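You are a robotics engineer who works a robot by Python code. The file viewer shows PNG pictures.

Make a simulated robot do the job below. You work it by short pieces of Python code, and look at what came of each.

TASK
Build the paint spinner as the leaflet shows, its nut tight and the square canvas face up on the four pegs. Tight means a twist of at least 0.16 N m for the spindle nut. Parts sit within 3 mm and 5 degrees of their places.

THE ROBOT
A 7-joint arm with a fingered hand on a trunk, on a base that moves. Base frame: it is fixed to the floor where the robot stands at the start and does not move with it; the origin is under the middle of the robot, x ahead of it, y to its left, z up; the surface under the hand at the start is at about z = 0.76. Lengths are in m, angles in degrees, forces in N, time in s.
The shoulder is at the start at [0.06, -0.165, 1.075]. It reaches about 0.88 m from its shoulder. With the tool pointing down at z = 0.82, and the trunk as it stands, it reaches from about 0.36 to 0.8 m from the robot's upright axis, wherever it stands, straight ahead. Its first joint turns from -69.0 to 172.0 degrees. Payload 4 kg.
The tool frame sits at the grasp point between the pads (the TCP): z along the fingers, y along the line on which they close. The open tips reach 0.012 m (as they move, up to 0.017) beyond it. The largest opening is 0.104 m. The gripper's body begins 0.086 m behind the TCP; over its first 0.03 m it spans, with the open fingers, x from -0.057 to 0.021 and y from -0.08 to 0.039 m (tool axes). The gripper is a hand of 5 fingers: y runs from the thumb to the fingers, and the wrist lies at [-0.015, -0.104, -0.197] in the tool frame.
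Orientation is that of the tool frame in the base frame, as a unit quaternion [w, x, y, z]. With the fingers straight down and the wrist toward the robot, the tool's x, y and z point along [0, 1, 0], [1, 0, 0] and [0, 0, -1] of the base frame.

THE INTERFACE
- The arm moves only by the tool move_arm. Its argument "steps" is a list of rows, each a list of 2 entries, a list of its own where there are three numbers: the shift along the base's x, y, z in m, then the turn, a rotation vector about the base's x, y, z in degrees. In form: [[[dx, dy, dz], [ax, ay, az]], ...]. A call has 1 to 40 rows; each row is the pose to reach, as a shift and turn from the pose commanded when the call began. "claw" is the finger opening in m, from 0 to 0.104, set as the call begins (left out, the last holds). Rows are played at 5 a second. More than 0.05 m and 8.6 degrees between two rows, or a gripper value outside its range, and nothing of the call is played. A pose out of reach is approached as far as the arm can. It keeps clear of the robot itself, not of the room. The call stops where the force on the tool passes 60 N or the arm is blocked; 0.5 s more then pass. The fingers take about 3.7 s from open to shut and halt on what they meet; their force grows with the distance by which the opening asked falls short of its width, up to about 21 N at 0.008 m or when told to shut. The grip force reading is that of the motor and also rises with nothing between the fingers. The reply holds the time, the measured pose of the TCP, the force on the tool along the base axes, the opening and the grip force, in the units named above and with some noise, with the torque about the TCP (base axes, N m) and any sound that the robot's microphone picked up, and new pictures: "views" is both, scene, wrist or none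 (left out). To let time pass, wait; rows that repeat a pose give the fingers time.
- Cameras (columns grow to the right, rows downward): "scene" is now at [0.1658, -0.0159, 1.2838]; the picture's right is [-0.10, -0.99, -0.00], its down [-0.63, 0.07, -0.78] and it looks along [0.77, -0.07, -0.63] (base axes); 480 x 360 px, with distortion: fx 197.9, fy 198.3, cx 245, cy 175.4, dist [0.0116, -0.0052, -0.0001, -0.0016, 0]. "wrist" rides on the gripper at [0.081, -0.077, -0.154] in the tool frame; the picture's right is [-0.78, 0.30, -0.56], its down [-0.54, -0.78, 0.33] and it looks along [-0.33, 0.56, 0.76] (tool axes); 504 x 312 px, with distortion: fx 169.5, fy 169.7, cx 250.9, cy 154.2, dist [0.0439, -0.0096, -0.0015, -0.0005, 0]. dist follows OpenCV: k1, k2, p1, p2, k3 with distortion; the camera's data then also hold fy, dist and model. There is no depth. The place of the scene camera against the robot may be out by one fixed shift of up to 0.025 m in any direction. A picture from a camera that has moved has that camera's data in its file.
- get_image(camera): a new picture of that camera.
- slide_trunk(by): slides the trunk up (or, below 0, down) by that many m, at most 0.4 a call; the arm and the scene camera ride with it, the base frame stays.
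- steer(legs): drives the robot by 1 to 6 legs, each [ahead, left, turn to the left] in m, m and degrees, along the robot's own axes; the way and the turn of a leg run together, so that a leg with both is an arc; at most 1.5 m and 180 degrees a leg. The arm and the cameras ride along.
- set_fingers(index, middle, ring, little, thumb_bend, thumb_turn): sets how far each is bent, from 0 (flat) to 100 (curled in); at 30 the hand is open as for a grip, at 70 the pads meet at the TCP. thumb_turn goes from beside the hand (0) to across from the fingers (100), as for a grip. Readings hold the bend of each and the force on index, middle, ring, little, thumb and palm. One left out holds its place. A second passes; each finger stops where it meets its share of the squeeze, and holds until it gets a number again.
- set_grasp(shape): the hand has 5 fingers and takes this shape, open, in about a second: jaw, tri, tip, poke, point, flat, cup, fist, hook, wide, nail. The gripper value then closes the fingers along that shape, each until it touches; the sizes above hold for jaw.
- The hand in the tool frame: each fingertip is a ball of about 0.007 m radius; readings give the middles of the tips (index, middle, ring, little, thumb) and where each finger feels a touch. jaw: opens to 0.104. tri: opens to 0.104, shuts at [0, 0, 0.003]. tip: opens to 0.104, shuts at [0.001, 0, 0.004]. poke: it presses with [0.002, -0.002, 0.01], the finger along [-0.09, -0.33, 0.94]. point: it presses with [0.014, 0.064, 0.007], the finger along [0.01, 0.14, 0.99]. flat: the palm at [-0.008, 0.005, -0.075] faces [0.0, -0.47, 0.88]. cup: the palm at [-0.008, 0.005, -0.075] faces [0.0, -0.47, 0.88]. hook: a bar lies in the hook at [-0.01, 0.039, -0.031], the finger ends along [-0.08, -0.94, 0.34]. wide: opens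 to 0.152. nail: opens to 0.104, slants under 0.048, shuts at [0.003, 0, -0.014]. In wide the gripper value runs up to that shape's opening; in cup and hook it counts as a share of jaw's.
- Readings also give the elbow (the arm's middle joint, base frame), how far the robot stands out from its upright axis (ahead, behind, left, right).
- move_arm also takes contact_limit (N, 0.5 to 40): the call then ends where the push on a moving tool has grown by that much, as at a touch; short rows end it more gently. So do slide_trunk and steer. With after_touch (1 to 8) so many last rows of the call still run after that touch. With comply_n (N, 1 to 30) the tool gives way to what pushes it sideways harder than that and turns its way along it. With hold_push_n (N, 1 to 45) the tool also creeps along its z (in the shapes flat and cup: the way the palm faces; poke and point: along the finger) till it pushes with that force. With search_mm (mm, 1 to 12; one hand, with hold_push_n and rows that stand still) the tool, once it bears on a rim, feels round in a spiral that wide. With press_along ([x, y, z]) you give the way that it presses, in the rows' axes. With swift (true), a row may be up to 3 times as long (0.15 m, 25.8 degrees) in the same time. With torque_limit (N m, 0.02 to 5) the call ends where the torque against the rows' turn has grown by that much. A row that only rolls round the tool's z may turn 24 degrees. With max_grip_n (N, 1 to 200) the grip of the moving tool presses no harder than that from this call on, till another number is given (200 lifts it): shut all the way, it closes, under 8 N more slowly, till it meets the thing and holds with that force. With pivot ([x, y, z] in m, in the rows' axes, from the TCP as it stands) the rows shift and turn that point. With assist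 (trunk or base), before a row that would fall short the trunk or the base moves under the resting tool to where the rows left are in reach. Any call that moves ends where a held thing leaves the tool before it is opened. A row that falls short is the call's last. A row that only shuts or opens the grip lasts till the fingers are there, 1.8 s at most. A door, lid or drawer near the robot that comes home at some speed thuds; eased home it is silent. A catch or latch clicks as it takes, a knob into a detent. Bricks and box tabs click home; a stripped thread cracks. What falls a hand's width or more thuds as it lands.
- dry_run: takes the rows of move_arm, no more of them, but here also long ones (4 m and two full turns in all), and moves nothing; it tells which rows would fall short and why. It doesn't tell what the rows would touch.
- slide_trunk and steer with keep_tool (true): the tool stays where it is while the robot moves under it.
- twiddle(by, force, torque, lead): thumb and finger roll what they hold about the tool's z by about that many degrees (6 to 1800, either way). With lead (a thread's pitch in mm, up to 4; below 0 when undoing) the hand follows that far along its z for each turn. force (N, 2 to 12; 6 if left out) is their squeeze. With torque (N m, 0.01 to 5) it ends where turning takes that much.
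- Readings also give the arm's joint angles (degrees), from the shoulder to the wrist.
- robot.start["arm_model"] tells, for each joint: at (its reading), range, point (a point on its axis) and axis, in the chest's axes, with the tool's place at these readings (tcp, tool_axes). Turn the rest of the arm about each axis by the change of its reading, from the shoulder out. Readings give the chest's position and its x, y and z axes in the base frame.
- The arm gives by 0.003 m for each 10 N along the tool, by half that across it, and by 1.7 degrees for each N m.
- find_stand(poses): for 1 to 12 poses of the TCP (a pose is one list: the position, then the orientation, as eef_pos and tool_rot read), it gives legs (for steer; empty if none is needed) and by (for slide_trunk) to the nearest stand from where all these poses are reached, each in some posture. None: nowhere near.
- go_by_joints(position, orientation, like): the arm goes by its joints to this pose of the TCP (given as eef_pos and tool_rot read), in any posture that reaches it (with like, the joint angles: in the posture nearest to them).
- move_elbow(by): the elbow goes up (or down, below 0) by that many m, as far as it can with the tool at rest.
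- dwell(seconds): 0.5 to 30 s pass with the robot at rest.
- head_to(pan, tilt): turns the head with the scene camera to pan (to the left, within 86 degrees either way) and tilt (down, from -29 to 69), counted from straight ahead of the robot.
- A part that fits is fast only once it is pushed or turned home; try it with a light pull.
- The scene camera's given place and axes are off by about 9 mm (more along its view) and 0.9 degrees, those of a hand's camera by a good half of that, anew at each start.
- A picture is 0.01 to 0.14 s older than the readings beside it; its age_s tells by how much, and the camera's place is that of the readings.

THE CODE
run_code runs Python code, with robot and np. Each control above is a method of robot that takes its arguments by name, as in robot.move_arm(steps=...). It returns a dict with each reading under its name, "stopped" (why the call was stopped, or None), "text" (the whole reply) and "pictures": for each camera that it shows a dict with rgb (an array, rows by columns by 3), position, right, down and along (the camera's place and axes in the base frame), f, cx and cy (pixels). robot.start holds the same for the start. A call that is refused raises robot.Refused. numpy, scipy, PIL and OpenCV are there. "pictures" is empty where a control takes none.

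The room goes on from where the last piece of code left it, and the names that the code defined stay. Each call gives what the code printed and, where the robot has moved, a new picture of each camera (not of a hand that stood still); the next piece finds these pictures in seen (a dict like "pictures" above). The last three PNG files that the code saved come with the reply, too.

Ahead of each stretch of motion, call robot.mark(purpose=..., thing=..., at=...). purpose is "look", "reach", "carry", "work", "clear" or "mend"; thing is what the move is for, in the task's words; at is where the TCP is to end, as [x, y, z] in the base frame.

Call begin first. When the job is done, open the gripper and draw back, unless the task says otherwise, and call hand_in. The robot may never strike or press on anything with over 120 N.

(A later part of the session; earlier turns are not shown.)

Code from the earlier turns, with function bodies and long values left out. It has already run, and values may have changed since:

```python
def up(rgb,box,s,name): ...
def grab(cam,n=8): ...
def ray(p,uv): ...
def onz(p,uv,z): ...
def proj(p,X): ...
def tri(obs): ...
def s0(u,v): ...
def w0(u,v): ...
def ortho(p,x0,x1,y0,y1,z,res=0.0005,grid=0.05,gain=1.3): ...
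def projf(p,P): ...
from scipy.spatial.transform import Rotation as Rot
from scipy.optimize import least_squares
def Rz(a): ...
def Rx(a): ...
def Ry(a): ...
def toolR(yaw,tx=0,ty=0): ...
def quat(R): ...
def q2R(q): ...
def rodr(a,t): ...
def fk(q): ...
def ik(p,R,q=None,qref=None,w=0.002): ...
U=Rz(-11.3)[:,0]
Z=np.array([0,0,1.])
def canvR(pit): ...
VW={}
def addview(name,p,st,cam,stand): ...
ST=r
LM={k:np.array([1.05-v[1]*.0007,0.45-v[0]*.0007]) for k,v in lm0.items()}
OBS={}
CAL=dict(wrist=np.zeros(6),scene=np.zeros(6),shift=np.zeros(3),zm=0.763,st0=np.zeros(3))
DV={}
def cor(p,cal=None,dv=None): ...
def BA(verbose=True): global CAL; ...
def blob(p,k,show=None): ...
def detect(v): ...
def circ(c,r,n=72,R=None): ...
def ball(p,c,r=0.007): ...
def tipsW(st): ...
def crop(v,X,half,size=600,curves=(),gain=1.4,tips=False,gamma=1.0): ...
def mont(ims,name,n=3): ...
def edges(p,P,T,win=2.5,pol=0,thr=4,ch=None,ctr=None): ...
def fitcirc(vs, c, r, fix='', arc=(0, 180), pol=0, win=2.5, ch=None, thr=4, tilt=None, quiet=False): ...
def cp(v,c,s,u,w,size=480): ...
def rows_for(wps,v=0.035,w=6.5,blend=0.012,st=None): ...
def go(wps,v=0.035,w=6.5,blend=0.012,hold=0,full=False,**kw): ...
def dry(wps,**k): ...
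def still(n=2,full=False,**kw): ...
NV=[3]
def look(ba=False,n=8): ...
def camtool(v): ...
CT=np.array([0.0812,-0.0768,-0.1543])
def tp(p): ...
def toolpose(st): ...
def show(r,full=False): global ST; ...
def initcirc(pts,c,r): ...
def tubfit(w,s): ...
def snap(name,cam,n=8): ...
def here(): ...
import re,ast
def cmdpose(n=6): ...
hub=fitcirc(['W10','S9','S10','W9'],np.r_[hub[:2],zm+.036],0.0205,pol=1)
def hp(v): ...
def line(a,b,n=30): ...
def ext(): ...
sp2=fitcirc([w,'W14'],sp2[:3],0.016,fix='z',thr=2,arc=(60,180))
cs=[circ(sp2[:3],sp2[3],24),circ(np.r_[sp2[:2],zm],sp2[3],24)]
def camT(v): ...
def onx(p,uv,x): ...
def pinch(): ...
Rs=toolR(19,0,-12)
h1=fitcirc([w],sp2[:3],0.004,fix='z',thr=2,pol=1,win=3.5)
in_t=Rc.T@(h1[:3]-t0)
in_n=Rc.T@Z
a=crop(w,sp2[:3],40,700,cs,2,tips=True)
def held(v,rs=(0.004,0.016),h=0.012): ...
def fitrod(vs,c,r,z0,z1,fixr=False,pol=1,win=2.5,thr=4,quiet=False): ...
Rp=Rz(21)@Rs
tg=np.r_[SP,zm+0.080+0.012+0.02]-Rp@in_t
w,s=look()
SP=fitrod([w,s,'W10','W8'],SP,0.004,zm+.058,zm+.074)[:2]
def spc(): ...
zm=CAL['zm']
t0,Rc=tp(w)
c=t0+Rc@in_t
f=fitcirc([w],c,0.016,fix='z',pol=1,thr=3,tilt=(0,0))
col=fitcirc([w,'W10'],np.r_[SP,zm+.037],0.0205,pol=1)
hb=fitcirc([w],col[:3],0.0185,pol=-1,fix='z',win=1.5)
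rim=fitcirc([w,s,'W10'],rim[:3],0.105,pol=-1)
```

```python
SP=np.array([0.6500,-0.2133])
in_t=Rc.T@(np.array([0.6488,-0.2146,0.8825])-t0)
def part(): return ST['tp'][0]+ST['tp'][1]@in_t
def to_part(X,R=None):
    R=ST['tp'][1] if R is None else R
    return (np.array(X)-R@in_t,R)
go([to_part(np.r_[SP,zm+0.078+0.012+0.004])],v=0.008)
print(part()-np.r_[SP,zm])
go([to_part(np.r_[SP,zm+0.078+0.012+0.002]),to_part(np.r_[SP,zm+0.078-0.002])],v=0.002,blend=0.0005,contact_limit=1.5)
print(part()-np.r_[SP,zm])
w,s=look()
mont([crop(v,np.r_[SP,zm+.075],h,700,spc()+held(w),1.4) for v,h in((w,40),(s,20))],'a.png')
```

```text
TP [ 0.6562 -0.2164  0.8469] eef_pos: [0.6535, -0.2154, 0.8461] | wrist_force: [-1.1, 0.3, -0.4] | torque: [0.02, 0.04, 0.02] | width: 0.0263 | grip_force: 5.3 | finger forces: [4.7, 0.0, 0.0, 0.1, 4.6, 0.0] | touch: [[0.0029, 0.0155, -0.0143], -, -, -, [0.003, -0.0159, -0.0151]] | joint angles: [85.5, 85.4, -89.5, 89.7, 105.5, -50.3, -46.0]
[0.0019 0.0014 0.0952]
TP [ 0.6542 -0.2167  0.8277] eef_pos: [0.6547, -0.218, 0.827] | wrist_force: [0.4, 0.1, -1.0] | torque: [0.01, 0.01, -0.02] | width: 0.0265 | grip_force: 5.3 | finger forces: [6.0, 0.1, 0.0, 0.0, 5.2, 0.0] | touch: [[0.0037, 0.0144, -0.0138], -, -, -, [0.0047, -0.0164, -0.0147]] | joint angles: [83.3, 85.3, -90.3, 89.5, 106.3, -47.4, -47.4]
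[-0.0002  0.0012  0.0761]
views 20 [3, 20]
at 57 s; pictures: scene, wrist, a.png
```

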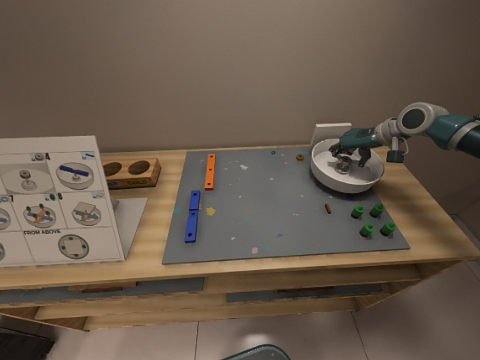

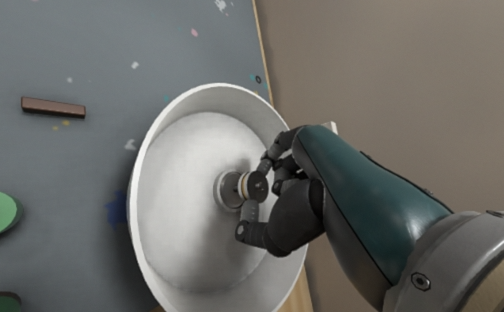

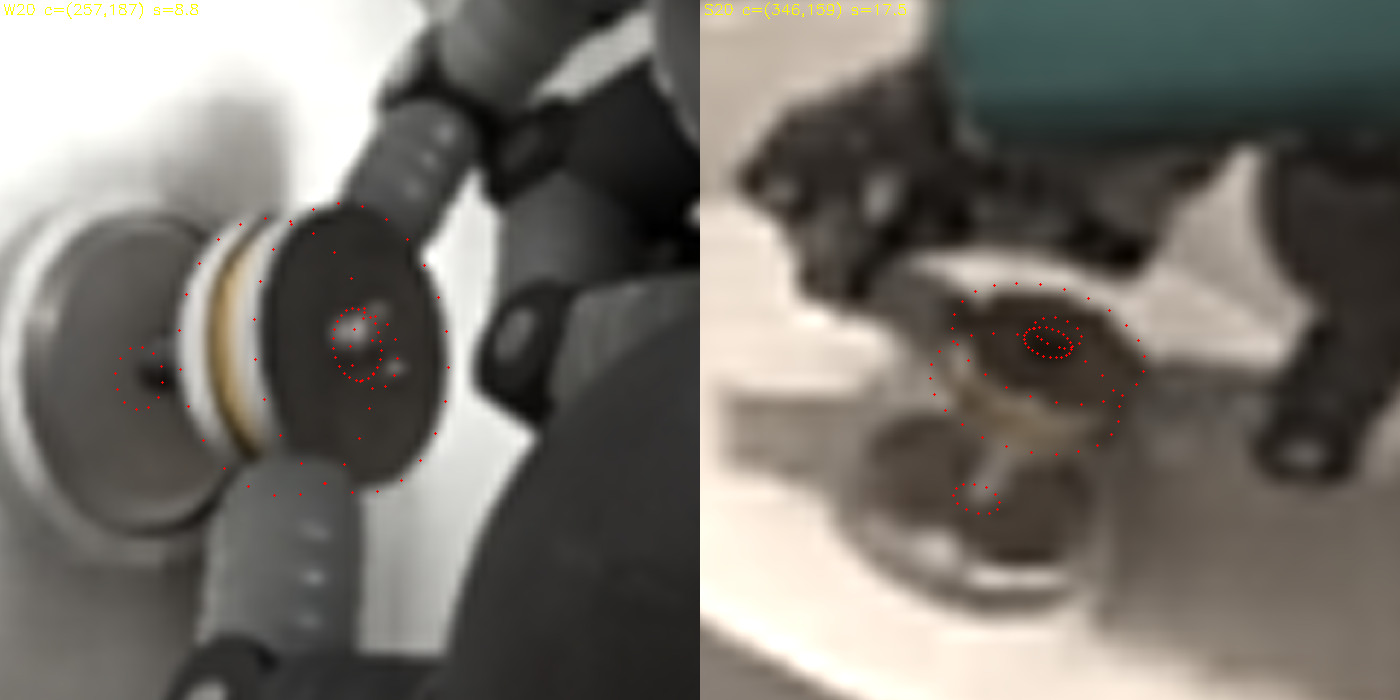

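```python
p0=part()
go([to_part(np.r_[p0[:2]+[0,-0.0005],zm+0.048])],v=0.004,contact_limit=2,full=True)
print(part()-np.r_[SP,zm])
w,s=look()
mont([crop(v,np.r_[SP,zm+.06],h,700,spc()+held(w),1.4,tips=True) for v,h in((w,40),(s,20))],'a.png')
```

```text
TP [ 0.653  -0.2184  0.8141] time_s: 59.2 | eef_pos: [0.6541, -0.2173, 0.8151] | tool_rot: [0.093, 0.421, 0.901, -0.046] | wrist_force: [2.3, -0.5, 0.0] | torque: [0.0, 0.06, 0.02] | width: 0.0265 | grip_force: 4.7 | shape: nail | bend: [71.0, 99.0, 100.0, 100.0, 50.0, 100.0] | finger forces: [5.8, 1.6, 0.1, 0.0, 4.9, 0.0] | fingertips: [[0.0021, 0.0208, -0.0144], [-0.0087, -0.0031, -0.0562], [-0.0248, -0.0046, -0.064], [-0.0361, -0.0063, -0.0688], [0.0019, -0.0219, -0.0148]] | touch: [[0.0045, 0.0162, -0.0135], [-0.0035, 0.0005, -0.0342], -, -, [0.0039, -0.0161, -0.0159]] | joint angles: [81.7, 85.0, -90.7, 88.9, 106.8, -45.7, -48.3] | elbow: [0.2381, -0.261, 1.0608] | joints allow a turn about the tool's z of: [190.0, -140.0] | trunk travel left (down, up): [-0.566, 0.344] | robot x, y, heading: [0.1338, 0.2404, 0.1] | stands out: [0.571, 0.24, 0.24, 0.567] | chest position: [0.133, 0.2369, 1.0711] | chest axes: [[1.0, -0.0012, -0.0019], [0.0012, 1.0, 0.0043], [0.0019, -0.0043, 1.0]] | head pan, tilt: [-15.0, 44.9] | stopped in row 6: the force on the tool changed by as much as was asked; the commanded pose now lies on the row's line, as far along as the tool got
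[-0.0014 -0.0005  0.0625]
views 21 [3, 20]
at 59 s; pictures: scene, wrist, a.png
```

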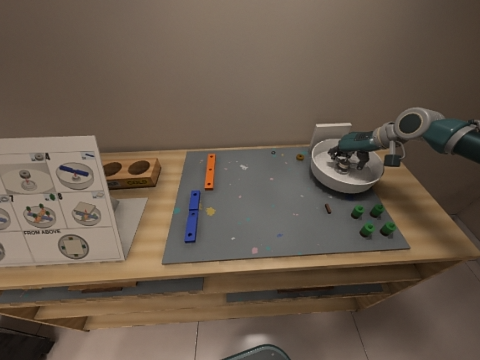

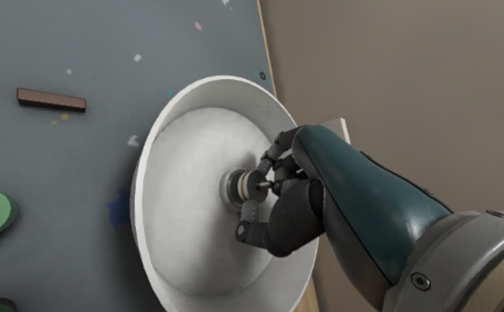

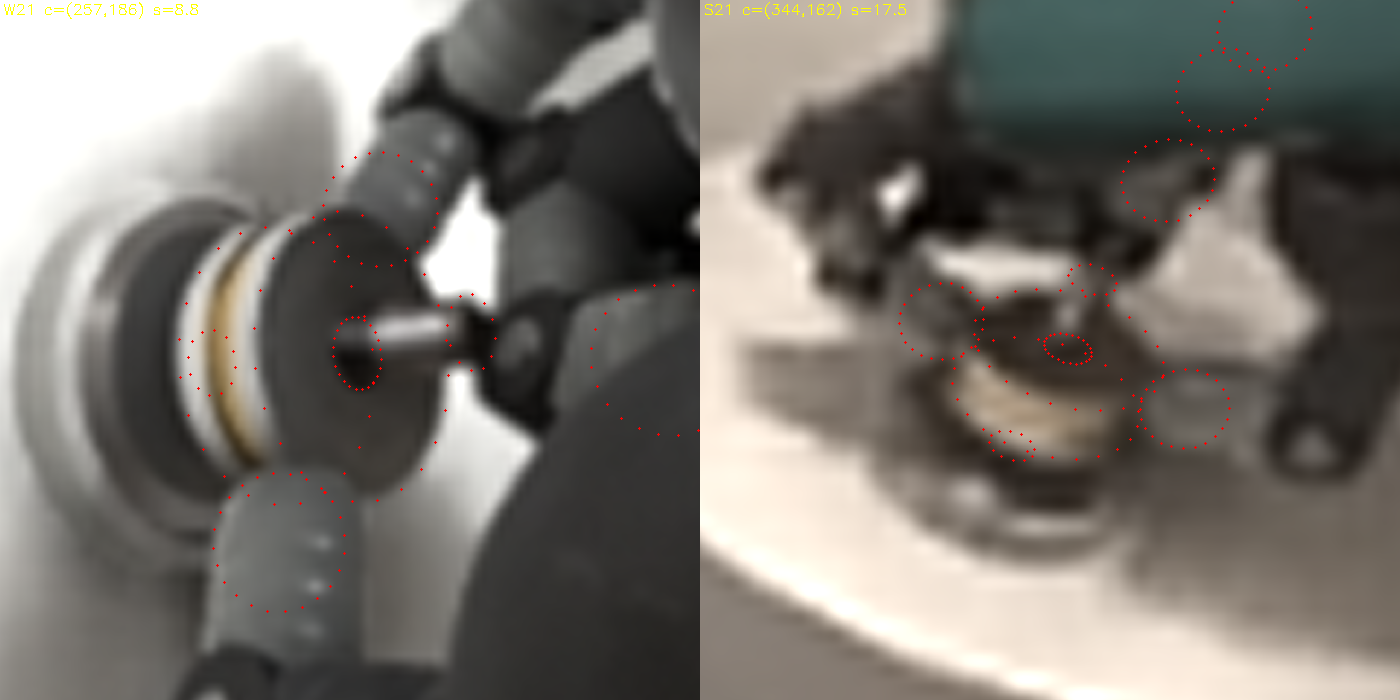

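```python
robot.mark(purpose="clear", thing="spacer", at=(ST['tp'][0]+[0,0,0.07]).tolist())
show(robot.move_arm(steps=[[[0,0,0.003],[0,0,0]],[[0,0,0.004],[0,0,0]],[[0,0,0.004],[0,0,0]]],claw=0.042))
w,s=look()
f=fitcirc([w,s],np.r_[SP,zm+.049],0.016,thr=3,arc=(60,180))
vsO=['W10','W11','W14','W2','S10']
oh=[fitcirc(v,[x,y,zm+.014],0.005,pol=1,win=3,thr=5) for (x,y),v in zip(((0.722,0.213),(0.786,0.2),(0.85,0.186)),(['W10','W14','W2','S10'],vsO,vsO))]
bh=[fitcirc(v,[x,y,zm+z],0.005,pol=1,ch=(0,0,1),win=3,thr=5) for (x,y,z),v in zip(((0.562,0.286,.014),(0.627,0.273,.007),(0.691,0.26,.014)),(['W3','W5','S0','S10','L2'],['W3','W5','W2','S10'],['W10','W2','S10','W5']))]
cs=[circ(h[:3],h[3],16) for h in oh+bh]
mont([crop(w,np.r_[SP,zm+.06],40,480,spc()+[circ(f[:3],f[3])]),crop('W14',oh[1][:3],85,480,cs),crop('W5',bh[1][:3],65,480,cs),crop('W2',bh[2][:3],60,480,cs),crop('S10',bh[1][:3],35,480,cs),crop('W7',oh[1][:3],35,480,cs)],'a.png')
```

```text
TP [ 0.6547 -0.2174  0.8183] eef_pos: [0.6554, -0.2183, 0.8196] | wrist_force: [0.2, -0.1, -0.3] | torque: [0.03, 0.01, -0.02] | width: 0.0404 | grip_force: 0.0 | finger forces: [0.0, 0.0, 0.1, 0.0, 0.0, 0.1] | joint angles: [82.0, 85.0, -90.4, 89.0, 106.7, -46.2, -48.1]
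views 22 [3, 20]
[ 0.6498 -0.2123  0.8234  0.0158] n 85 med 0.16
[0.7221 0.2136 0.7839 0.0051] n 288 med 0.11
[0.7864 0.1995 0.784  0.0042] n 360 med 0.13
[0.8509 0.1854 0.784  0.0049] n 360 med 0.11
[0.5627 0.2858 0.7843 0.0047] n 360 med 0.08
[0.6276 0.2737 0.7767 0.004 ] n 281 med 0.11
[0.6921 0.2605 0.7837 0.0049] n 288 med 0.12
at 60 s; pictures: scene, wrist, a.png
```

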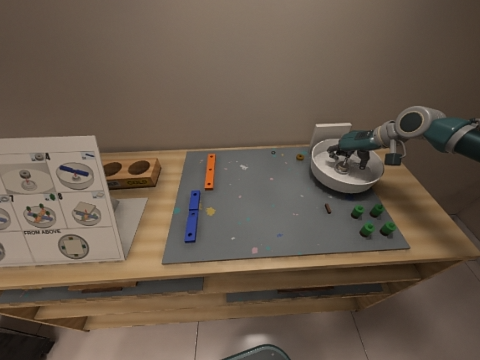

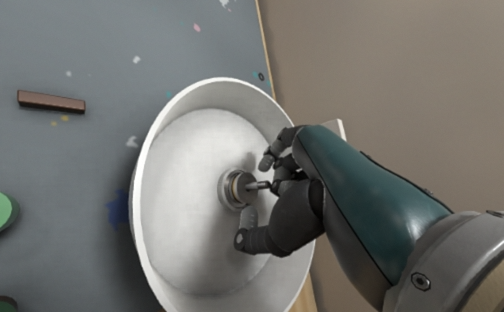

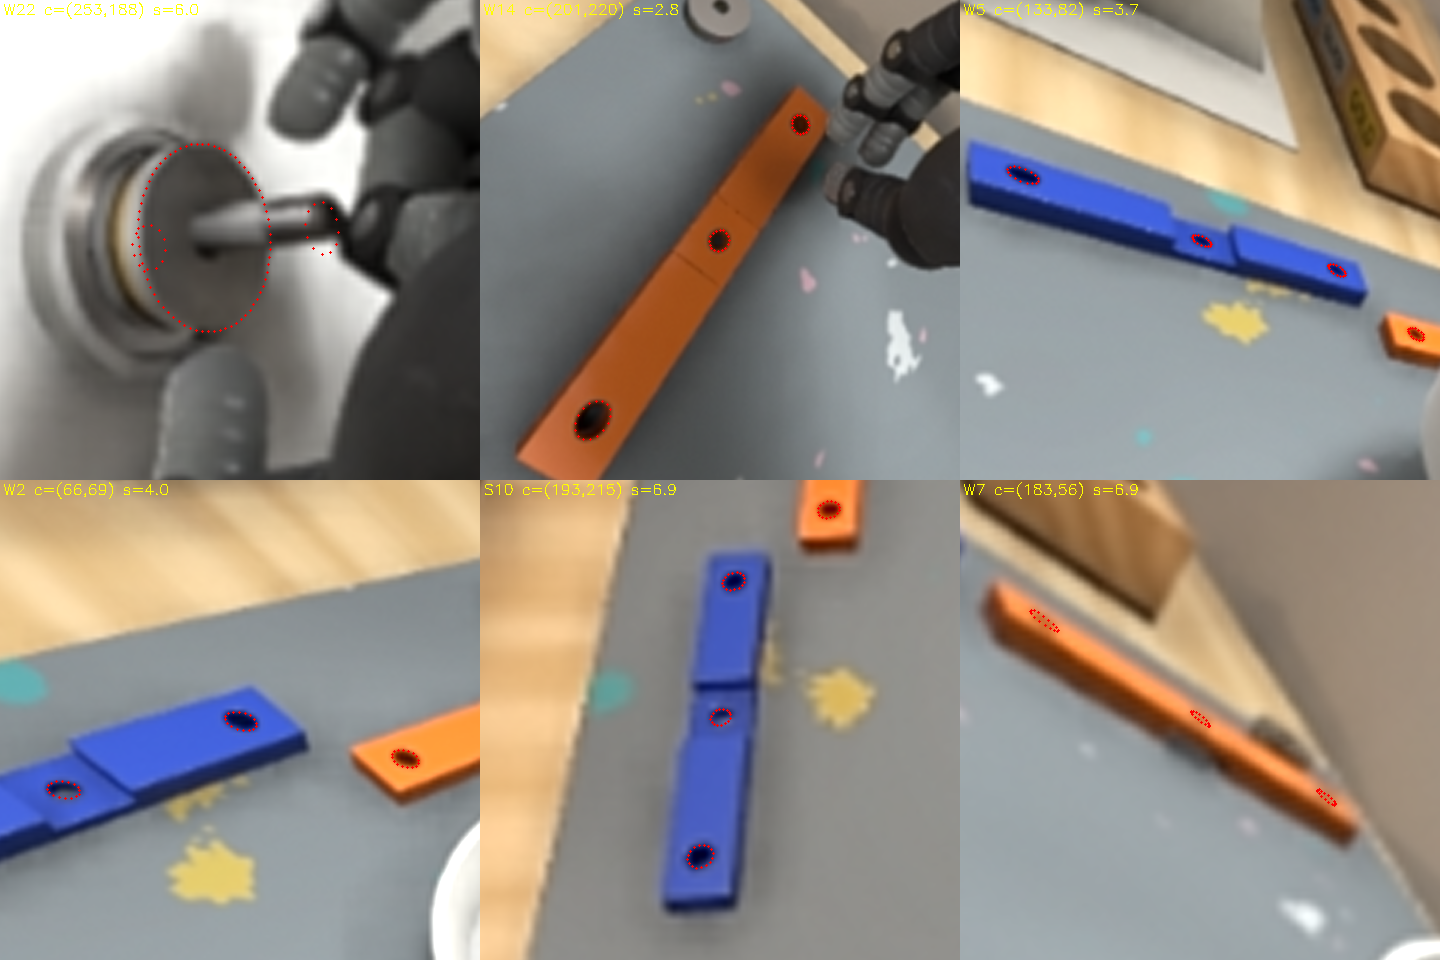

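```python
t0,Rc=ST['tp']
bd=bh[2][:3]-bh[0][:3];byaw=np.degrees(np.arctan2(bd[1],bd[0]));bc=(bh[0][:3]+bh[2][:3])/2;print(byaw,bc)
Rb=toolR(byaw+90);bg=np.r_[bc[:2],zm+0.0122]-0.028*Rb[:,0]
go([(t0+[0,0,0.055],None),([0.65,-0.14,0.90],toolR(45))],blend=0.012)
robot.mark(purpose="reach", thing="blue bar", at=bg.tolist())
show(robot.set_grasp(shape='tri'))
w,s=look()
f=fitcirc([w,s,'W22'],np.r_[SP,zm+.052],0.016,thr=3,arc=(60,180));fitrod([w,s,'W22'],SP,0.004,zm+.069,zm+.075)
ims=[crop(v,np.r_[SP,zm+.055],h,480,spc()+[circ(f[:3],f[3],30),circ(f[:3]-[0,0,.012],f[3],30)]) for v,h in((w,30),(s,15))]
go([(bg+[0,-0.03,0.085],Rb),(bg+[0,0,0.035],Rb)],claw=0.04,blend=0.02,v=0.04)
w,s=look()
h=fitcirc([w],bh[0][:3],0.005,fix='z',pol=1,ch=(0,0,1));h=fitcirc([w],np.r_[bc[:2],zm+.007],0.004,fix='z',pol=1,ch=(0,0,1))
mont(ims+[crop(w,bc,80,480,cs,tips=True)],'a.png')
```

```text
-11.048081291253014 [0.6274 0.2732 0.784 ]
TP [ 0.6499 -0.1412  0.9003] eef_pos: [0.6492, -0.1406, 0.9008] | wrist_force: [0.1, -0.4, 0.5] | torque: [0.0, 0.02, 0.01] | width: 0.0417 | grip_force: 0.0 | finger forces: [0.0, 0.0, 0.0, 0.1, 0.1, 0.1] | joint angles: [87.4, 80.5, -82.1, 90.5, 111.9, -65.1, -39.2]
TP [ 0.6501 -0.1414  0.9002] eef_pos: [0.6494, -0.1409, 0.9007] | wrist_force: [-0.4, 0.6, -0.4] | torque: [0.01, 0.0, -0.03] | width: 0.0957 | grip_force: 0.0 | finger forces: [0.0, 0.0, 0.0, 0.0, 0.0, 0.0] | joint angles: [87.4, 80.5, -82.1, 90.5, 111.9, -65.1, -39.2]
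views 23 [17, 21]
[ 0.6505 -0.2133  0.8206  0.0175] n 114 med 0.35
rod [ 0.6475 -0.2108  0.0038] n 51 med 0.12
TP [0.6533 0.2696 0.8162] eef_pos: [0.652, 0.2681, 0.8169] | wrist_force: [-0.4, 0.3, 0.1] | torque: [0.0, 0.0, -0.02] | width: 0.0393 | grip_force: 0.1 | finger forces: [0.0, 0.0, 0.0, 0.0, 0.0, 0.1] | joint angles: [83.8, 35.4, -91.1, 96.9, 97.8, -51.3, -22.4]
views 24 [1, 19]
[0.5629 0.2884 0.7843 0.0052] n 72 med 0.03
[0.6271 0.2757 0.7773 0.0044] n 72 med 0.06
at 66 s; pictures: scene, wrist, a.png
```

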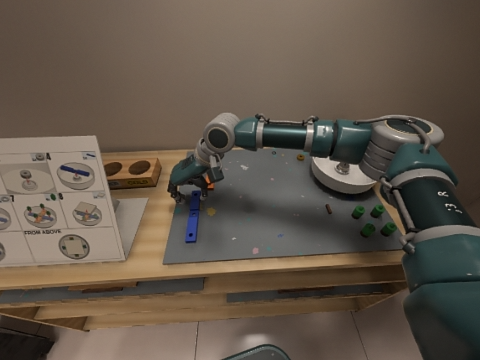

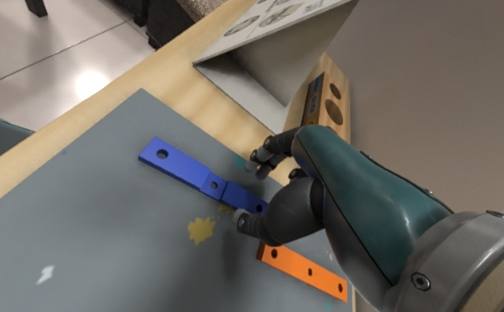

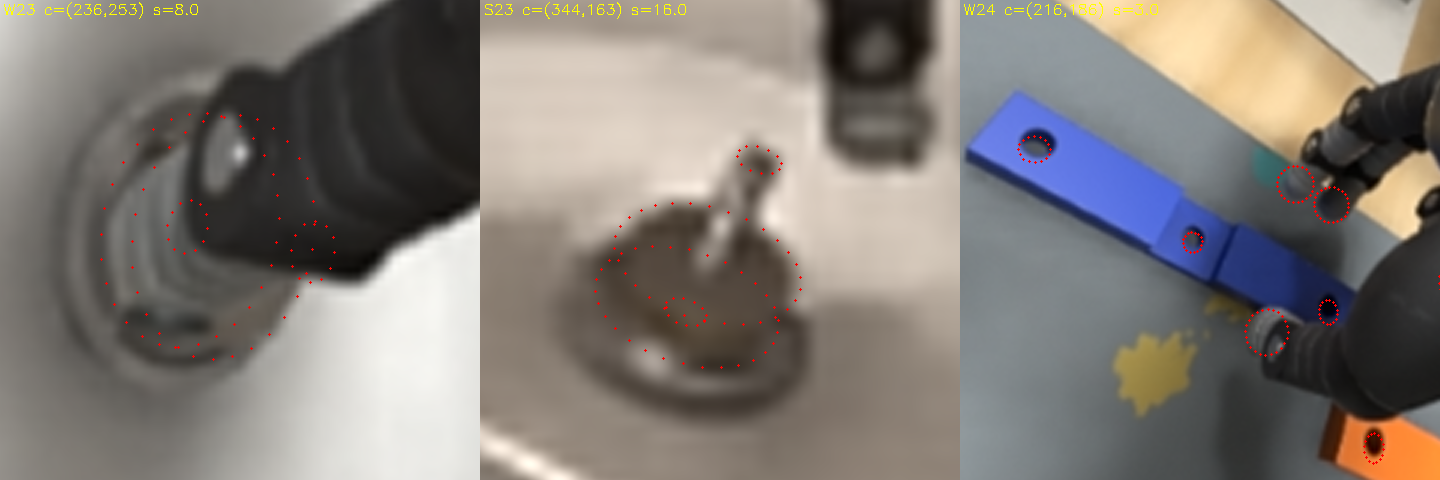

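```python
def resect(v,sig=0.0012,sr=0.0015,extra=()):
    p=VW[v];ks=[k for (vv,k) in OBS if vv==v]
    P=np.array([np.r_[LM[k],CAL['zm']] for k in ks]+[e[0] for e in extra]).reshape(-1,3);uv=np.array([OBS[(v,k)] for k in ks]+[e[1] for e in extra]).reshape(-1,2)
    def f(d):
        e=(projf(cor(p,CAL,d),P)-uv).ravel()/0.1
        return np.r_[e/(1+(e/2.5)**2)**.25,d/np.r_[[sig]*3,[sr]*3]]
    s=least_squares(f,np.zeros(6),x_scale=1e-3);return s.x,len(P)
for v in VW:
    if v[0]=='W':
        d,n=resect(v,0.002,0.003)
        if n>=5: print(v,n,np.round(d[:3]*1e3,1),np.round(np.degrees(d[3:]),2),'eef-TP',np.round((np.array(VW[v]['st']['eef_pos'])-tp(v)[0])*1e3,1))
c=cmdpose();print(c[0],ST['tp'][0],ST['eef_pos'])
```

```text
W1 9 [ 0.5 -1.2 -0. ] [0.05 0.07 0.07] eef-TP [-0.3  0.4 -1. ]
W2 12 [0.8 0.5 0.5] [ 0.11 -0.01 -0.07] eef-TP [-1.   1.3  1.1]
W3 8 [ 1.2 -0.8 -1. ] [-0.06 -0.08 -0.05] eef-TP [ 1.6 -0.7  0. ]
W4 6 [-0.7  0.7 -1. ] [ 0.16  0.04 -0.06] eef-TP [-0.3  1.7 -1.8]
W5 12 [-1.  -0.2 -0.2] [-0.06  0.02  0.04] eef-TP [-1.   0.3  0.3]
W6 17 [-0.2  0.4  0.7] [-0.06 -0.02  0.04] eef-TP [-0.1 -0.9  1.5]
W7 15 [-0.6 -0.5  1.1] [-0.08  0.01 -0.04] eef-TP [-0.8 -1.7  1. ]
W8 13 [ 0.2 -0.5  0.8] [-0.1  -0.03  0.05] eef-TP [ 0.  -0.4  0.9]
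W9 11 [-0.1  0.5 -0.3] [ 0.02 -0.07  0.  ] eef-TP [-0.1  0.8 -0.2]
W10 14 [-0.  -0.3  0.4] [-0.05 -0.01  0.06] eef-TP [ 0.2 -1.   0.3]
W19 7 [0.3 0.4 0.1] [ 0.01  0.03 -0.02] eef-TP [1.  1.4 0.6]
W23 17 [-1.5 -0.4  0.3] [ 0.07 -0.12 -0.02] eef-TP [-0.7  0.5  0.5]
[0.6542 0.2685 0.8178] [0.6533 0.2696 0.8162] [0.652, 0.2681, 0.8169]
at 66 s; pictures: scene, wrist
```

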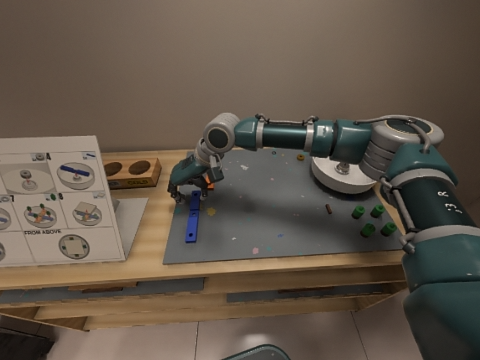

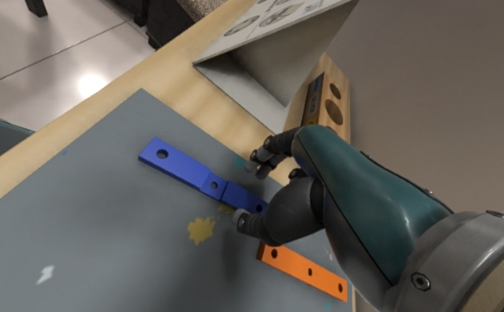

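```python
def cmdpos(R,n=4):
    A=[];F=np.array(ST['fingertips'])
    for i in range(n):
        d=np.ones(3)*0.001*i/n
        t=robot.dry_run(steps=[[d.tolist(),[0,0,0]]])['text']
        A.append(np.array(ast.literal_eval(re.search(r'base frame\): (\[\[.*\]\])',t).group(1)))-d)
    return np.mean(A,(0,1))-R@F.mean(0)
LOG2=[]
def show(r,full=False):
    global ST
    ST=r;t,R=tp(robot.get_image(camera='wrist')['pictures']['wrist']);R=Rot.from_matrix([R,q2R(r['tool_rot'])]).mean().as_matrix()
    c=cmdpos(R);r['tp']=(c,R);r['meas']=(t+np.array(r['eef_pos']))/2;LOG2.append((c,t,np.array(r['eef_pos'])))
    skip=('time_s','elbow','trunk travel','robot x','chest','head pan','tool_rot','eef_pos')+(() if full else('shape','stands out','bend','fingertips','joints allow'))
    print('CMD',c,'meas-cmd',np.round((r['meas']-c)*1e3,1),' | '.join(l for l in r['text'].split('\n') if not l.startswith(skip)))
for v,p in VW.items():
    if p['cam']=='wrist': p['position']=p['position']+0.5*(np.array(p['st']['eef_pos'])-tp(v)[0])
def look(ba=False,n=8):
    i=NV[0];NV[0]+=1;out=[]
    for c,k in(('wrist','W'),('scene','S')):
        keep=ST['tp'];p=snap(k+str(i),c,n);ST['tp']=keep;p['st']['tp']=keep
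        if c=='wrist': p['position']=p['position']+0.5*(np.array(ST['eef_pos'])-tp(p)[0])
        detect(k+str(i));DV[k+str(i)],m=resect(k+str(i),0.0006);out.append(m)
    w,s='W'+str(i),'S'+str(i)
    if ba: BA(False)
    VW[w]['st']['tp']=VW[s]['st']['tp']=tv(w)
    print('views',i,out,'true-cmd',np.round((tv(w)[0]-ST['tp'][0])*1e3,1))
    return w,s
def tv(v):
    t,R=tp(v);d=DV.get(v,np.zeros(6));R2=Rot.from_rotvec(d[3:]).as_matrix()@R
    return VW[v]['position']+d[:3]-R2@CT,R2
for k in list(OBS):
    if k[0] in('S20','S21','S22'): OBS.pop(k)
BA(False);zm=CAL['zm']
show(ST)
bh=[fitcirc(v,h[:3],h[3],pol=1,ch=(0,0,1),win=2,thr=5) for h,v in zip(bh,(['W3','W5','S0','S10','W24'],['W3','W5','W2','S10','W24'],['W10','W2','S10','W5']))]
bc=(bh[0][:3]+bh[2][:3])/2
h=fitcirc(['W24'],np.r_[bc[:2],zm+.007],0.004,fix='z',pol=1,ch=(0,0,1))
bg=np.r_[(bc[:2]+h[:2])/2,zm+0.0128]-0.028*Rb[:,0]
go([(bg+[0,0,0.012],Rb),(bg,Rb)],v=0.010,blend=0.003)
still(2,claw=0.0,max_grip_n=7,full=True)
w,s=look()
e1=fitcirc([w],np.r_[bh[0][:2],zm+.014],0.005,fix='z',pol=1,ch=(0,0,1),win=4);h=fitcirc([w],np.r_[bc[:2],zm+.007],0.004,fix='z',pol=1,ch=(0,0,1),win=3)
t0,Rc=tv(w);in_t=Rc.T@(h[:3]-t0);in_e=Rc.T@(e1[:3]-t0);print(in_t,in_e)
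def barc(v):
    t,R=tv(v);return [circ(t+R@in_t,.0043,16),circ(t+R@in_e,.0052,16)]
a=crop(w,bc,70,700,barc(w),tips=True)
robot.mark(purpose="carry", thing="blue bar", at=[SP[0],SP[1],zm+0.065])
go([(ST['tp'][0]+[0,0,0.024],None)],v=0.008,full=True)
w,s=look()
mont([a,crop(w,bc+[0,0,.024],70,700,barc(w),tips=True)],'a.png')
```

```text
{'wrist': array([-0.0003, -0.0034,  0.0041,  0.0009,  0.006 , -0.0005]), 'scene': array([-0.0068, -0.0078,  0.0093, -0.028 ,  0.0029,  0.0094]), 'shift': array([-0.0116,  0.0003, -0.0079]), 'zm': np.float64(0.7693855975974332), 'st0': array([-0.0006, -0.0005,  0.    ])}
sd wrist [0.0005 0.0004 0.0005 0.0008 0.0008 0.0007] zm 0.00043343127393289445 lm [0.0004 0.0004 0.0004 0.0004]
CMD [0.6542 0.2683 0.8178] meas-cmd [-1.5  0.6 -1.2] wrist_force: [-0.4, 0.3, 0.1] | torque: [0.0, 0.0, -0.02] | width: 0.0393 | grip_force: 0.1 | finger forces: [0.0, 0.0, 0.0, 0.0, 0.0, 0.1] | joint angles: [83.8, 35.4, -91.1, 96.9, 97.8, -51.3, -22.4]
[0.5612 0.2871 0.7837 0.005 ] n 360 med 0.16
[0.6258 0.2744 0.7765 0.0042] n 355 med 0.13
[0.6909 0.2621 0.7831 0.0049] n 288 med 0.1
[0.6257 0.2744 0.7764 0.0044] n 72 med 0.06
CMD [0.6535 0.2693 0.782 ] meas-cmd [-0.8 -0.1 -0.4] wrist_force: [0.9, -0.5, -0.5] | torque: [-0.01, -0.01, -0.03] | width: 0.0393 | grip_force: 0.1 | finger forces: [0.0, 0.1, 0.1, 0.0, 0.1, 0.1] | joint angles: [80.1, 35.3, -92.0, 96.2, 94.8, -47.9, -23.5]
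CMD [0.6533 0.2695 0.7818] meas-cmd [-0.7 -0.2 -0.3] wrist_force: [-0.2, 0.7, -1.5] | mean force: [0.11, 0.28, 0.1] | torque: [0.0, 0.02, 0.0] | width: 0.02 | grip_force: 6.8 | shape: tri | bend: [62.0, 63.0, 99.0, 100.0, 61.0, 100.0] | finger forces: [4.9, 2.7, 0.0, 0.0, 7.1, 0.0] | fingertips: [[0.0092, 0.0153, 0.0036], [-0.0079, 0.0171, 0.0033], [-0.0243, -0.0075, -0.062], [-0.036, -0.0069, -0.0674], [-0.0007, -0.0202, 0.0027]] | touch: [[0.0092, 0.0117, 0.0042], [-0.0077, 0.0118, 0.0042], -, -, [0.0003, -0.0138, 0.0034]] | joint angles: [80.0, 35.3, -92.0, 96.2, 94.8, -47.9, -23.5] | joints allow a turn about the tool's z of: [180.0, -150.0] | stands out: [0.587, 0.24, 0.24, 0.413]
views 25 [0, 13] true-cmd [-0.7 -0.2 -0.3]
[0.5613 0.2856 0.7834 0.0052] n 72 med 0.04
[0.6255 0.2725 0.7764 0.0044] n 72 med 0.06
[ 0.0272 -0.002   0.005 ] [ 0.0927 -0.0014 -0.0022]
CMD [0.6531 0.2696 0.8057] meas-cmd [ 0.5 -0.4  0.3] wrist_force: [-0.1, -0.6, 0.0] | torque: [0.03, -0.02, 0.02] | width: 0.02 | grip_force: 7.5 | shape: tri | bend: [62.0, 63.0, 100.0, 100.0, 61.0, 100.0] | finger forces: [4.2, 3.0, 0.1, 0.0, 7.1, 0.1] | fingertips: [[0.0092, 0.0153, 0.0036], [-0.0079, 0.0171, 0.0033], [-0.0257, -0.0039, -0.0667], [-0.0371, -0.0063, -0.0704], [-0.0007, -0.0202, 0.0027]] | touch: [[0.0091, 0.0107, 0.004], [-0.008, 0.0118, 0.0041], -, -, [0.0008, -0.0147, 0.003]] | joint angles: [83.2, 35.6, -92.2, 97.0, 97.0, -49.3, -22.7] | joints allow a turn about the tool's z of: [180.0, -150.0] | stands out: [0.588, 0.24, 0.24, 0.415]
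views 26 [1, 17] true-cmd [ 0.4 -0.3  0.3]
at 72 s; pictures: scene, wrist, a.png
```

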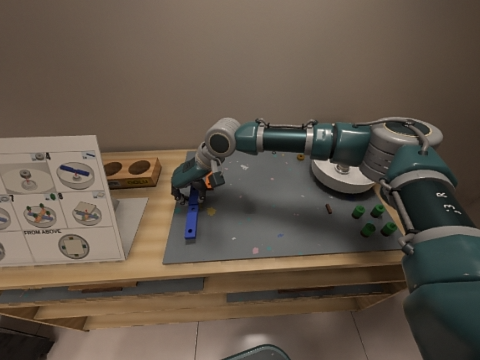

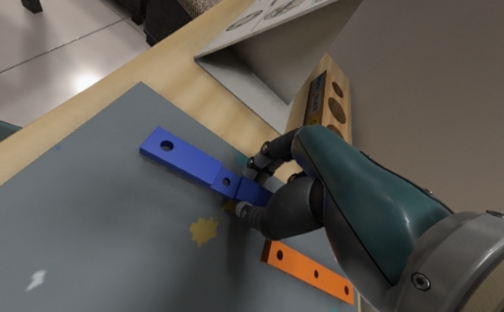

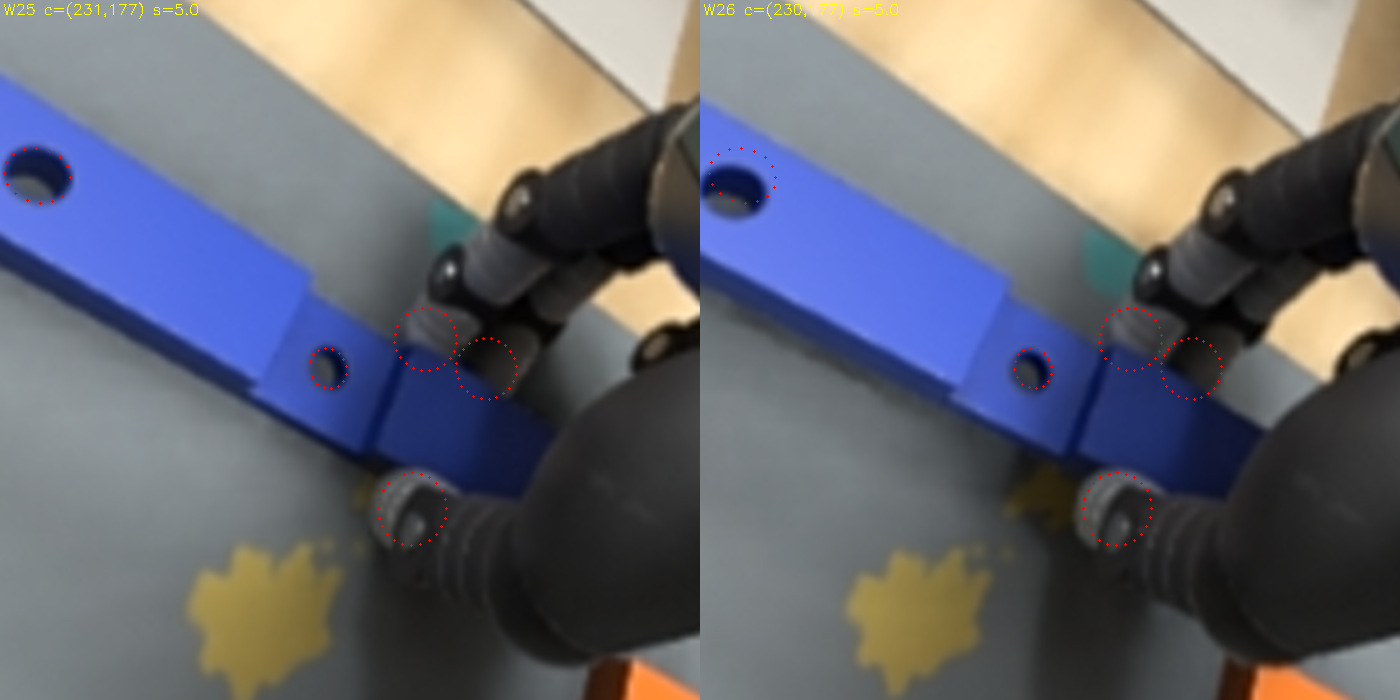

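```python
def seg(a,b,n=8):
    a=np.array(a,float);b=np.array(b,float);t=np.linspace(0.12,0.88,n)[:,None];return a+(b-a)*t,np.tile((b-a)/np.linalg.norm(b-a),(n,1))
def ring(c,r,n=16):
    t=np.linspace(0,2*np.pi,n,endpoint=False);return circ(c,r,n),np.stack([-np.sin(t),np.cos(t),0*t],1)
def barmodel(d,blue=True):
    L,Wd,N,rc,rp=d;h=Wd/2  # origin: middle of the top face, x toward the free end, z up
    S=[ring([0,0,-.007 if blue else 0],rc),ring([.066,0,0],rp),seg([L,-h,0],[L,h,0]),seg([N if blue else -.01,h,0],[L,h,0],14),seg([N if blue else -.01,-h,0],[L,-h,0],14)]
    if blue: S+=[seg([-N,-h,0],[-N,h,0])]
    return np.vstack([s[0] for s in S]),np.vstack([s[1] for s in S])
def fitpose(vs,model,d,t,R,sig_t=.002,sig_r=.05,sig_d=1e-6,win=4,thr=4):
    ps=[cor(v) if isinstance(v,str) else v for v in vs];x=np.zeros(6+len(d));sg=np.r_[np.ones(3)*sig_t,np.ones(3)*sig_r,np.ones(len(d))*sig_d]
    def mod(x):
        P,T=model(np.array(d)+x[6:]);RR=Rot.from_rotvec(x[3:6]).as_matrix()@R;return P@RR.T+t+x[:3],T@RR.T
    for it in range(5):
        P,T=mod(x);E=[edges(p,P,T,(win if p['cam']=='wrist' else 1.5) if it<2 else 1.5,0,thr) for p in ps]
        def f(y):
            P=mod(y)[0];e=np.concatenate([((projf(p,P)-e)*n).sum(1)[ok] for p,(e,n,ok) in zip(ps,E)])/0.4
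            return np.r_[e/(1+e**2)**.35,y/sg]
        s=least_squares(f,x,x_scale=sg);x=s.x
    print('fit n',len(s.fun),'med',round(0.4*np.median(np.abs(s.fun)),2))
    return t+x[:3],Rot.from_rotvec(x[3:6]).as_matrix()@R,np.array(d)+x[6:],mod(x)[0]
def eul(R): return np.round(Rot.from_matrix(R).as_euler('ZYX',degrees=True),2)
t,R,BD,P=fitpose(['W24','W3','W5'],barmodel,[.084,.026,.0135,.0043,.0051],np.r_[bc[:2],zm+.014],Rz(byaw+180),sig_t=[.002,.002,.0002],sig_r=[.002,.002,.03],sig_d=.002,win=2.5);print(t,eul(R),BD)
t,R,_,P=fitpose(['W25'],barmodel,BD,np.r_[h[:2],zm+.014],R,sig_t=[.002,.002,.0005],sig_r=[.002,.002,.03]);print(t,eul(R))
t0,Rc=tv('W25');in_t=Rc.T@(t-t0);in_R=Rc.T@R;print(in_t)
def barfit(w,s,blue=True,sig=.0006):
    global in_t,in_R
    t0,Rc=tv(w);t,R,_,P=fitpose([w]+([s] if s else []),lambda d:barmodel(d,blue),BD,t0+Rc@in_t,Rc@in_R,sig_t=sig,sig_r=.04)
    in_t=Rc.T@(t-t0);in_R=Rc.T@R;print('bar',t,eul(R),'in tool',in_t);return t,R,P
t,R,P=barfit('W26',None)
ims=[crop('W26',t,90,700,[P])]
fitrod(['W19','S19','W10','W8'],SP,0.004,zm+.066,zm+.075);fitrod(['W23','S23','W10','W19'],SP,0.004,zm+.069,zm+.076)
fitcirc(['W19','W10'],np.r_[SP,zm+.037],0.0205,pol=1)
def to_obj(X,Ro):
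    Rt=Ro@in_R.T;return (np.array(X)-Rt@in_t,Rt)
BY=60
go([to_obj([0.63,0.24,0.865],Rz(160)),to_obj([SP[0],SP[1]+.04,zm+.135],Rz(BY+5)),to_obj(np.r_[SP,zm+0.078+0.014+0.02],Rz(BY))],v=0.03,blend=0.02)
w,s=look()
t,R,P=barfit(w,s)
fitrod([w,s,'W10','W19'],SP,0.004,zm+.066,zm+.076)
mont(ims+[crop(w,t,90,700,[P]+spc())],'a.png')
mont([crop(w,t,35,700,[P]+spc()),crop(s,t,35,700,[P]+spc())],'b.png')
```

```text
fit n 239 med 0.11
[0.6259 0.2744 0.7834] [168.89   0.01  -0.02] [0.0818 0.026  0.0133 0.0043 0.0051]
fit n 87 med 0.06
[0.626  0.2728 0.7827] [168.45   0.01  -0.02]
[ 0.0268 -0.0017 -0.0012]
fit n 87 med 0.08
bar [0.6266 0.2725 0.8057] [169.03   3.53   0.48] in tool [ 0.027  -0.002   0.0002]
rod [ 0.6492 -0.2124  0.0039] n 72 med 0.14
rod [ 0.6493 -0.2125  0.004 ] n 80 med 0.13
[ 0.6499 -0.2133  0.8068  0.0207] n 134 med 0.11
CMD [ 0.6388 -0.2379  0.8802] meas-cmd [-0.1 -0.8  0.5] wrist_force: [0.2, -0.4, -0.2] | torque: [0.01, 0.0, 0.0] | width: 0.0198 | grip_force: 7.6 | finger forces: [4.9, 2.5, 0.0, 0.0, 7.1, 0.0] | touch: [[0.0099, 0.0117, 0.0034], [-0.0092, 0.0102, 0.0046], -, -, [0.0003, -0.0144, 0.0023]] | joint angles: [89.4, 88.9, -88.3, 103.5, 63.6, -63.1, 52.0]
views 27 [3, 21] true-cmd [-0.9 -0.9  0.2]
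fit n 139 med 0.11
bar [ 0.6497 -0.2143  0.8818] [59.08  0.3   1.35] in tool [ 0.0271 -0.0021  0.0001]
rod [ 0.6494 -0.2125  0.0039] n 67 med 0.11
at 77 s; pictures: scene, wrist, a.png, b.png
```

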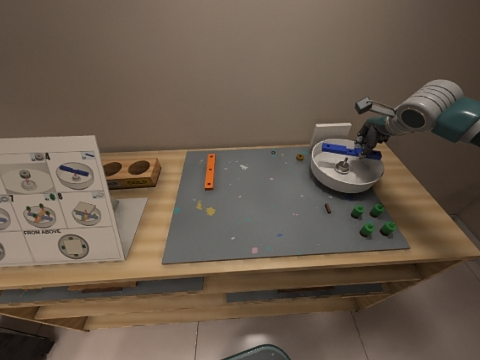

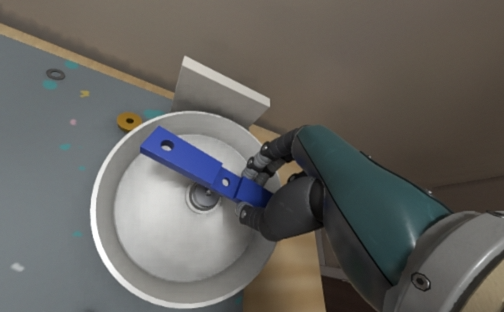

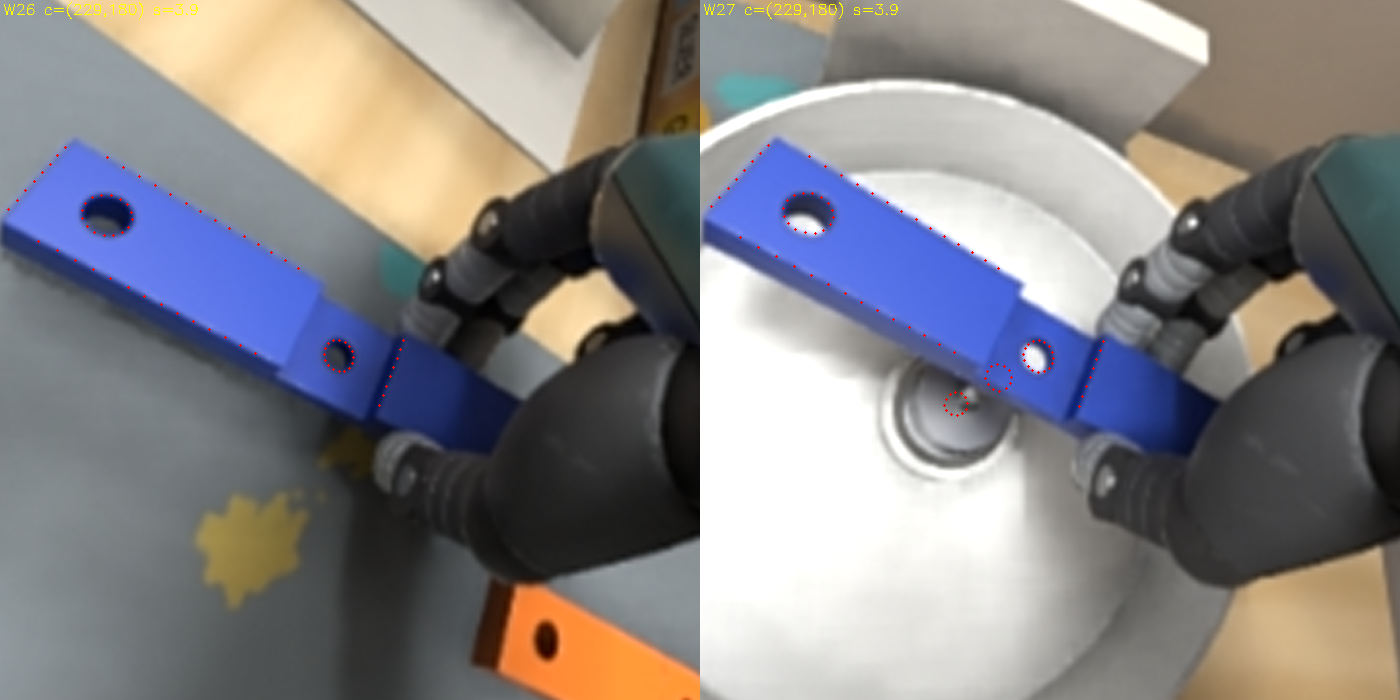

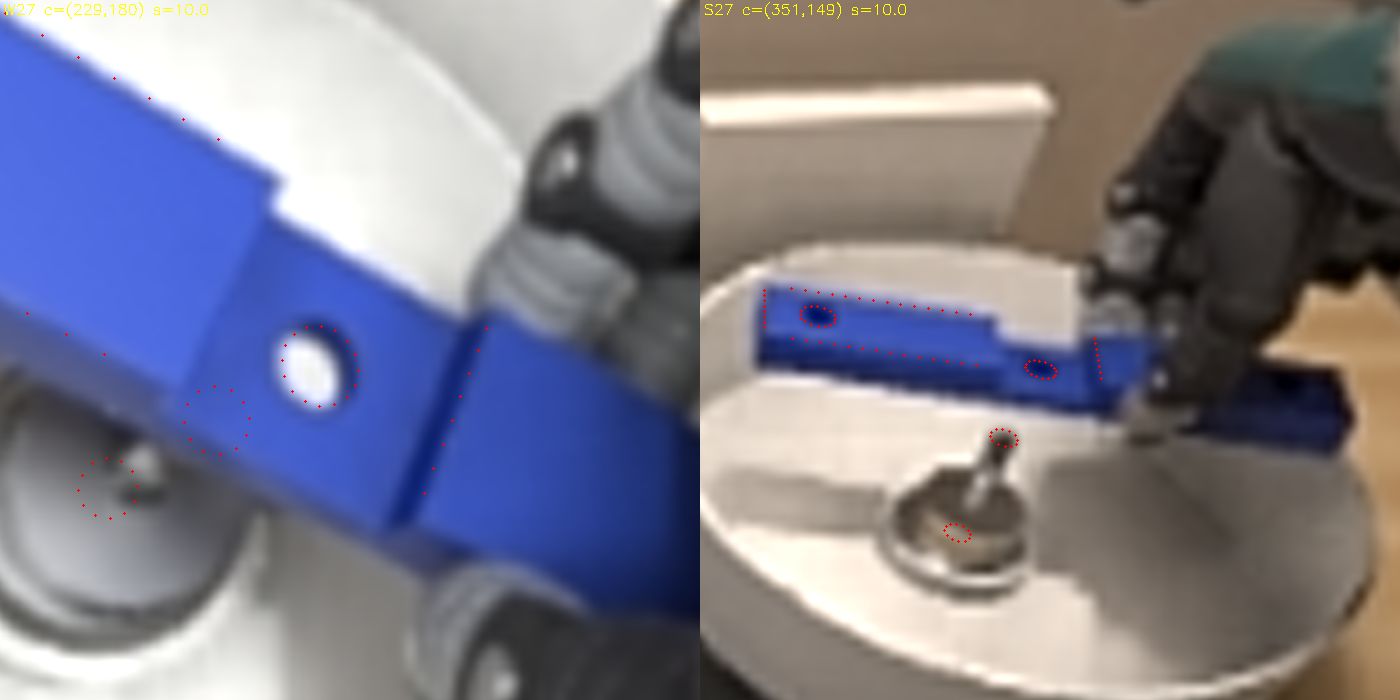

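```python
SP=np.array([0.6493,-0.2125])
rim=fitcirc(['W10','W19','W23','W27','S23'],rim[:3],0.105,pol=-1)
def viewoff(w):
    f=fitcirc([w],rim[:3],rim[3],fix='z',pol=-1,quiet=True);o=np.r_[f[:2]-rim[:2],0];print('view offset',np.round(o*1e3,1),round(f[3],4));return o
for v in('W10','W19','W20','W23'): viewoff(v)
o=viewoff(w)
err=tv(w)[0]-o-ST['tp'][0];print('true-cmd',err)
e=0.7*err;e[2]=0
go([to_obj(np.r_[SP,zm+0.078+0.014+0.004]-e,Rz(BY))],v=0.008)
go([to_obj(np.r_[SP,zm+0.062]-e,Rz(BY))],v=0.003,contact_limit=2)
w,s=look();viewoff(w)
t,R,P=barfit(w,s);print(t-np.r_[SP,zm])
mont([crop(w,t,70,700,[P]+spc()),crop(s,t,35,700,[P]+spc())],'b.png')
```

```text
[ 0.6495 -0.213   0.8455  0.1052] n 233 med 0.22
view offset [-0.3 -0.2  0. ] 0.1048
view offset [ 0.  -0.2  0. ] 0.1051
view offset [ 0.7 -0.4  0. ] 0.1055
view offset [0.4 0.1 0. ] 0.105
view offset [-0.4  0.2  0. ] 0.1052
true-cmd [-0.0005 -0.0011  0.0002]
CMD [ 0.638  -0.2365  0.8641] meas-cmd [0.2 0.  0. ] wrist_force: [-0.1, -0.9, 0.0] | torque: [-0.06, 0.03, -0.04] | width: 0.0179 | grip_force: 7.2 | finger forces: [4.7, 2.1, 0.0, 0.0, 6.8, 0.0] | touch: [[0.0086, 0.0111, 0.0041], [-0.0083, 0.0112, 0.005], -, -, [0.0005, -0.0152, 0.0045]] | joint angles: [87.4, 89.5, -89.5, 104.5, 61.4, -59.3, 53.8]
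CMD [ 0.6383 -0.2363  0.8339] meas-cmd [ 0.5 -0.3 -0.4] wrist_force: [-0.3, -0.2, -0.2] | torque: [-0.02, -0.02, 0.0] | width: 0.0197 | grip_force: 7.2 | finger forces: [5.0, 2.3, 0.0, 0.0, 7.3, 0.0] | touch: [[0.0096, 0.0107, 0.0046], [-0.009, 0.0118, 0.0043], -, -, [-0.0005, -0.0149, 0.0028]] | joint angles: [84.1, 89.2, -91.2, 103.7, 59.1, -54.6, 55.7] | stopped in row 14: the force on the tool changed by as much as was asked; the commanded pose now lies on the row's line, as far along as the tool got
views 28 [3, 21] true-cmd [-0.1 -0.3 -0.4]
view offset [-0.4  0.   0. ] 0.1052
fit n 146 med 0.12
bar [ 0.6492 -0.2121  0.8355] [61.59 -1.81  0.69] in tool [ 0.0269 -0.0022 -0.0004]
[-0.0001  0.0004  0.0662]
at 81 s; pictures: scene, wrist, b.png
```

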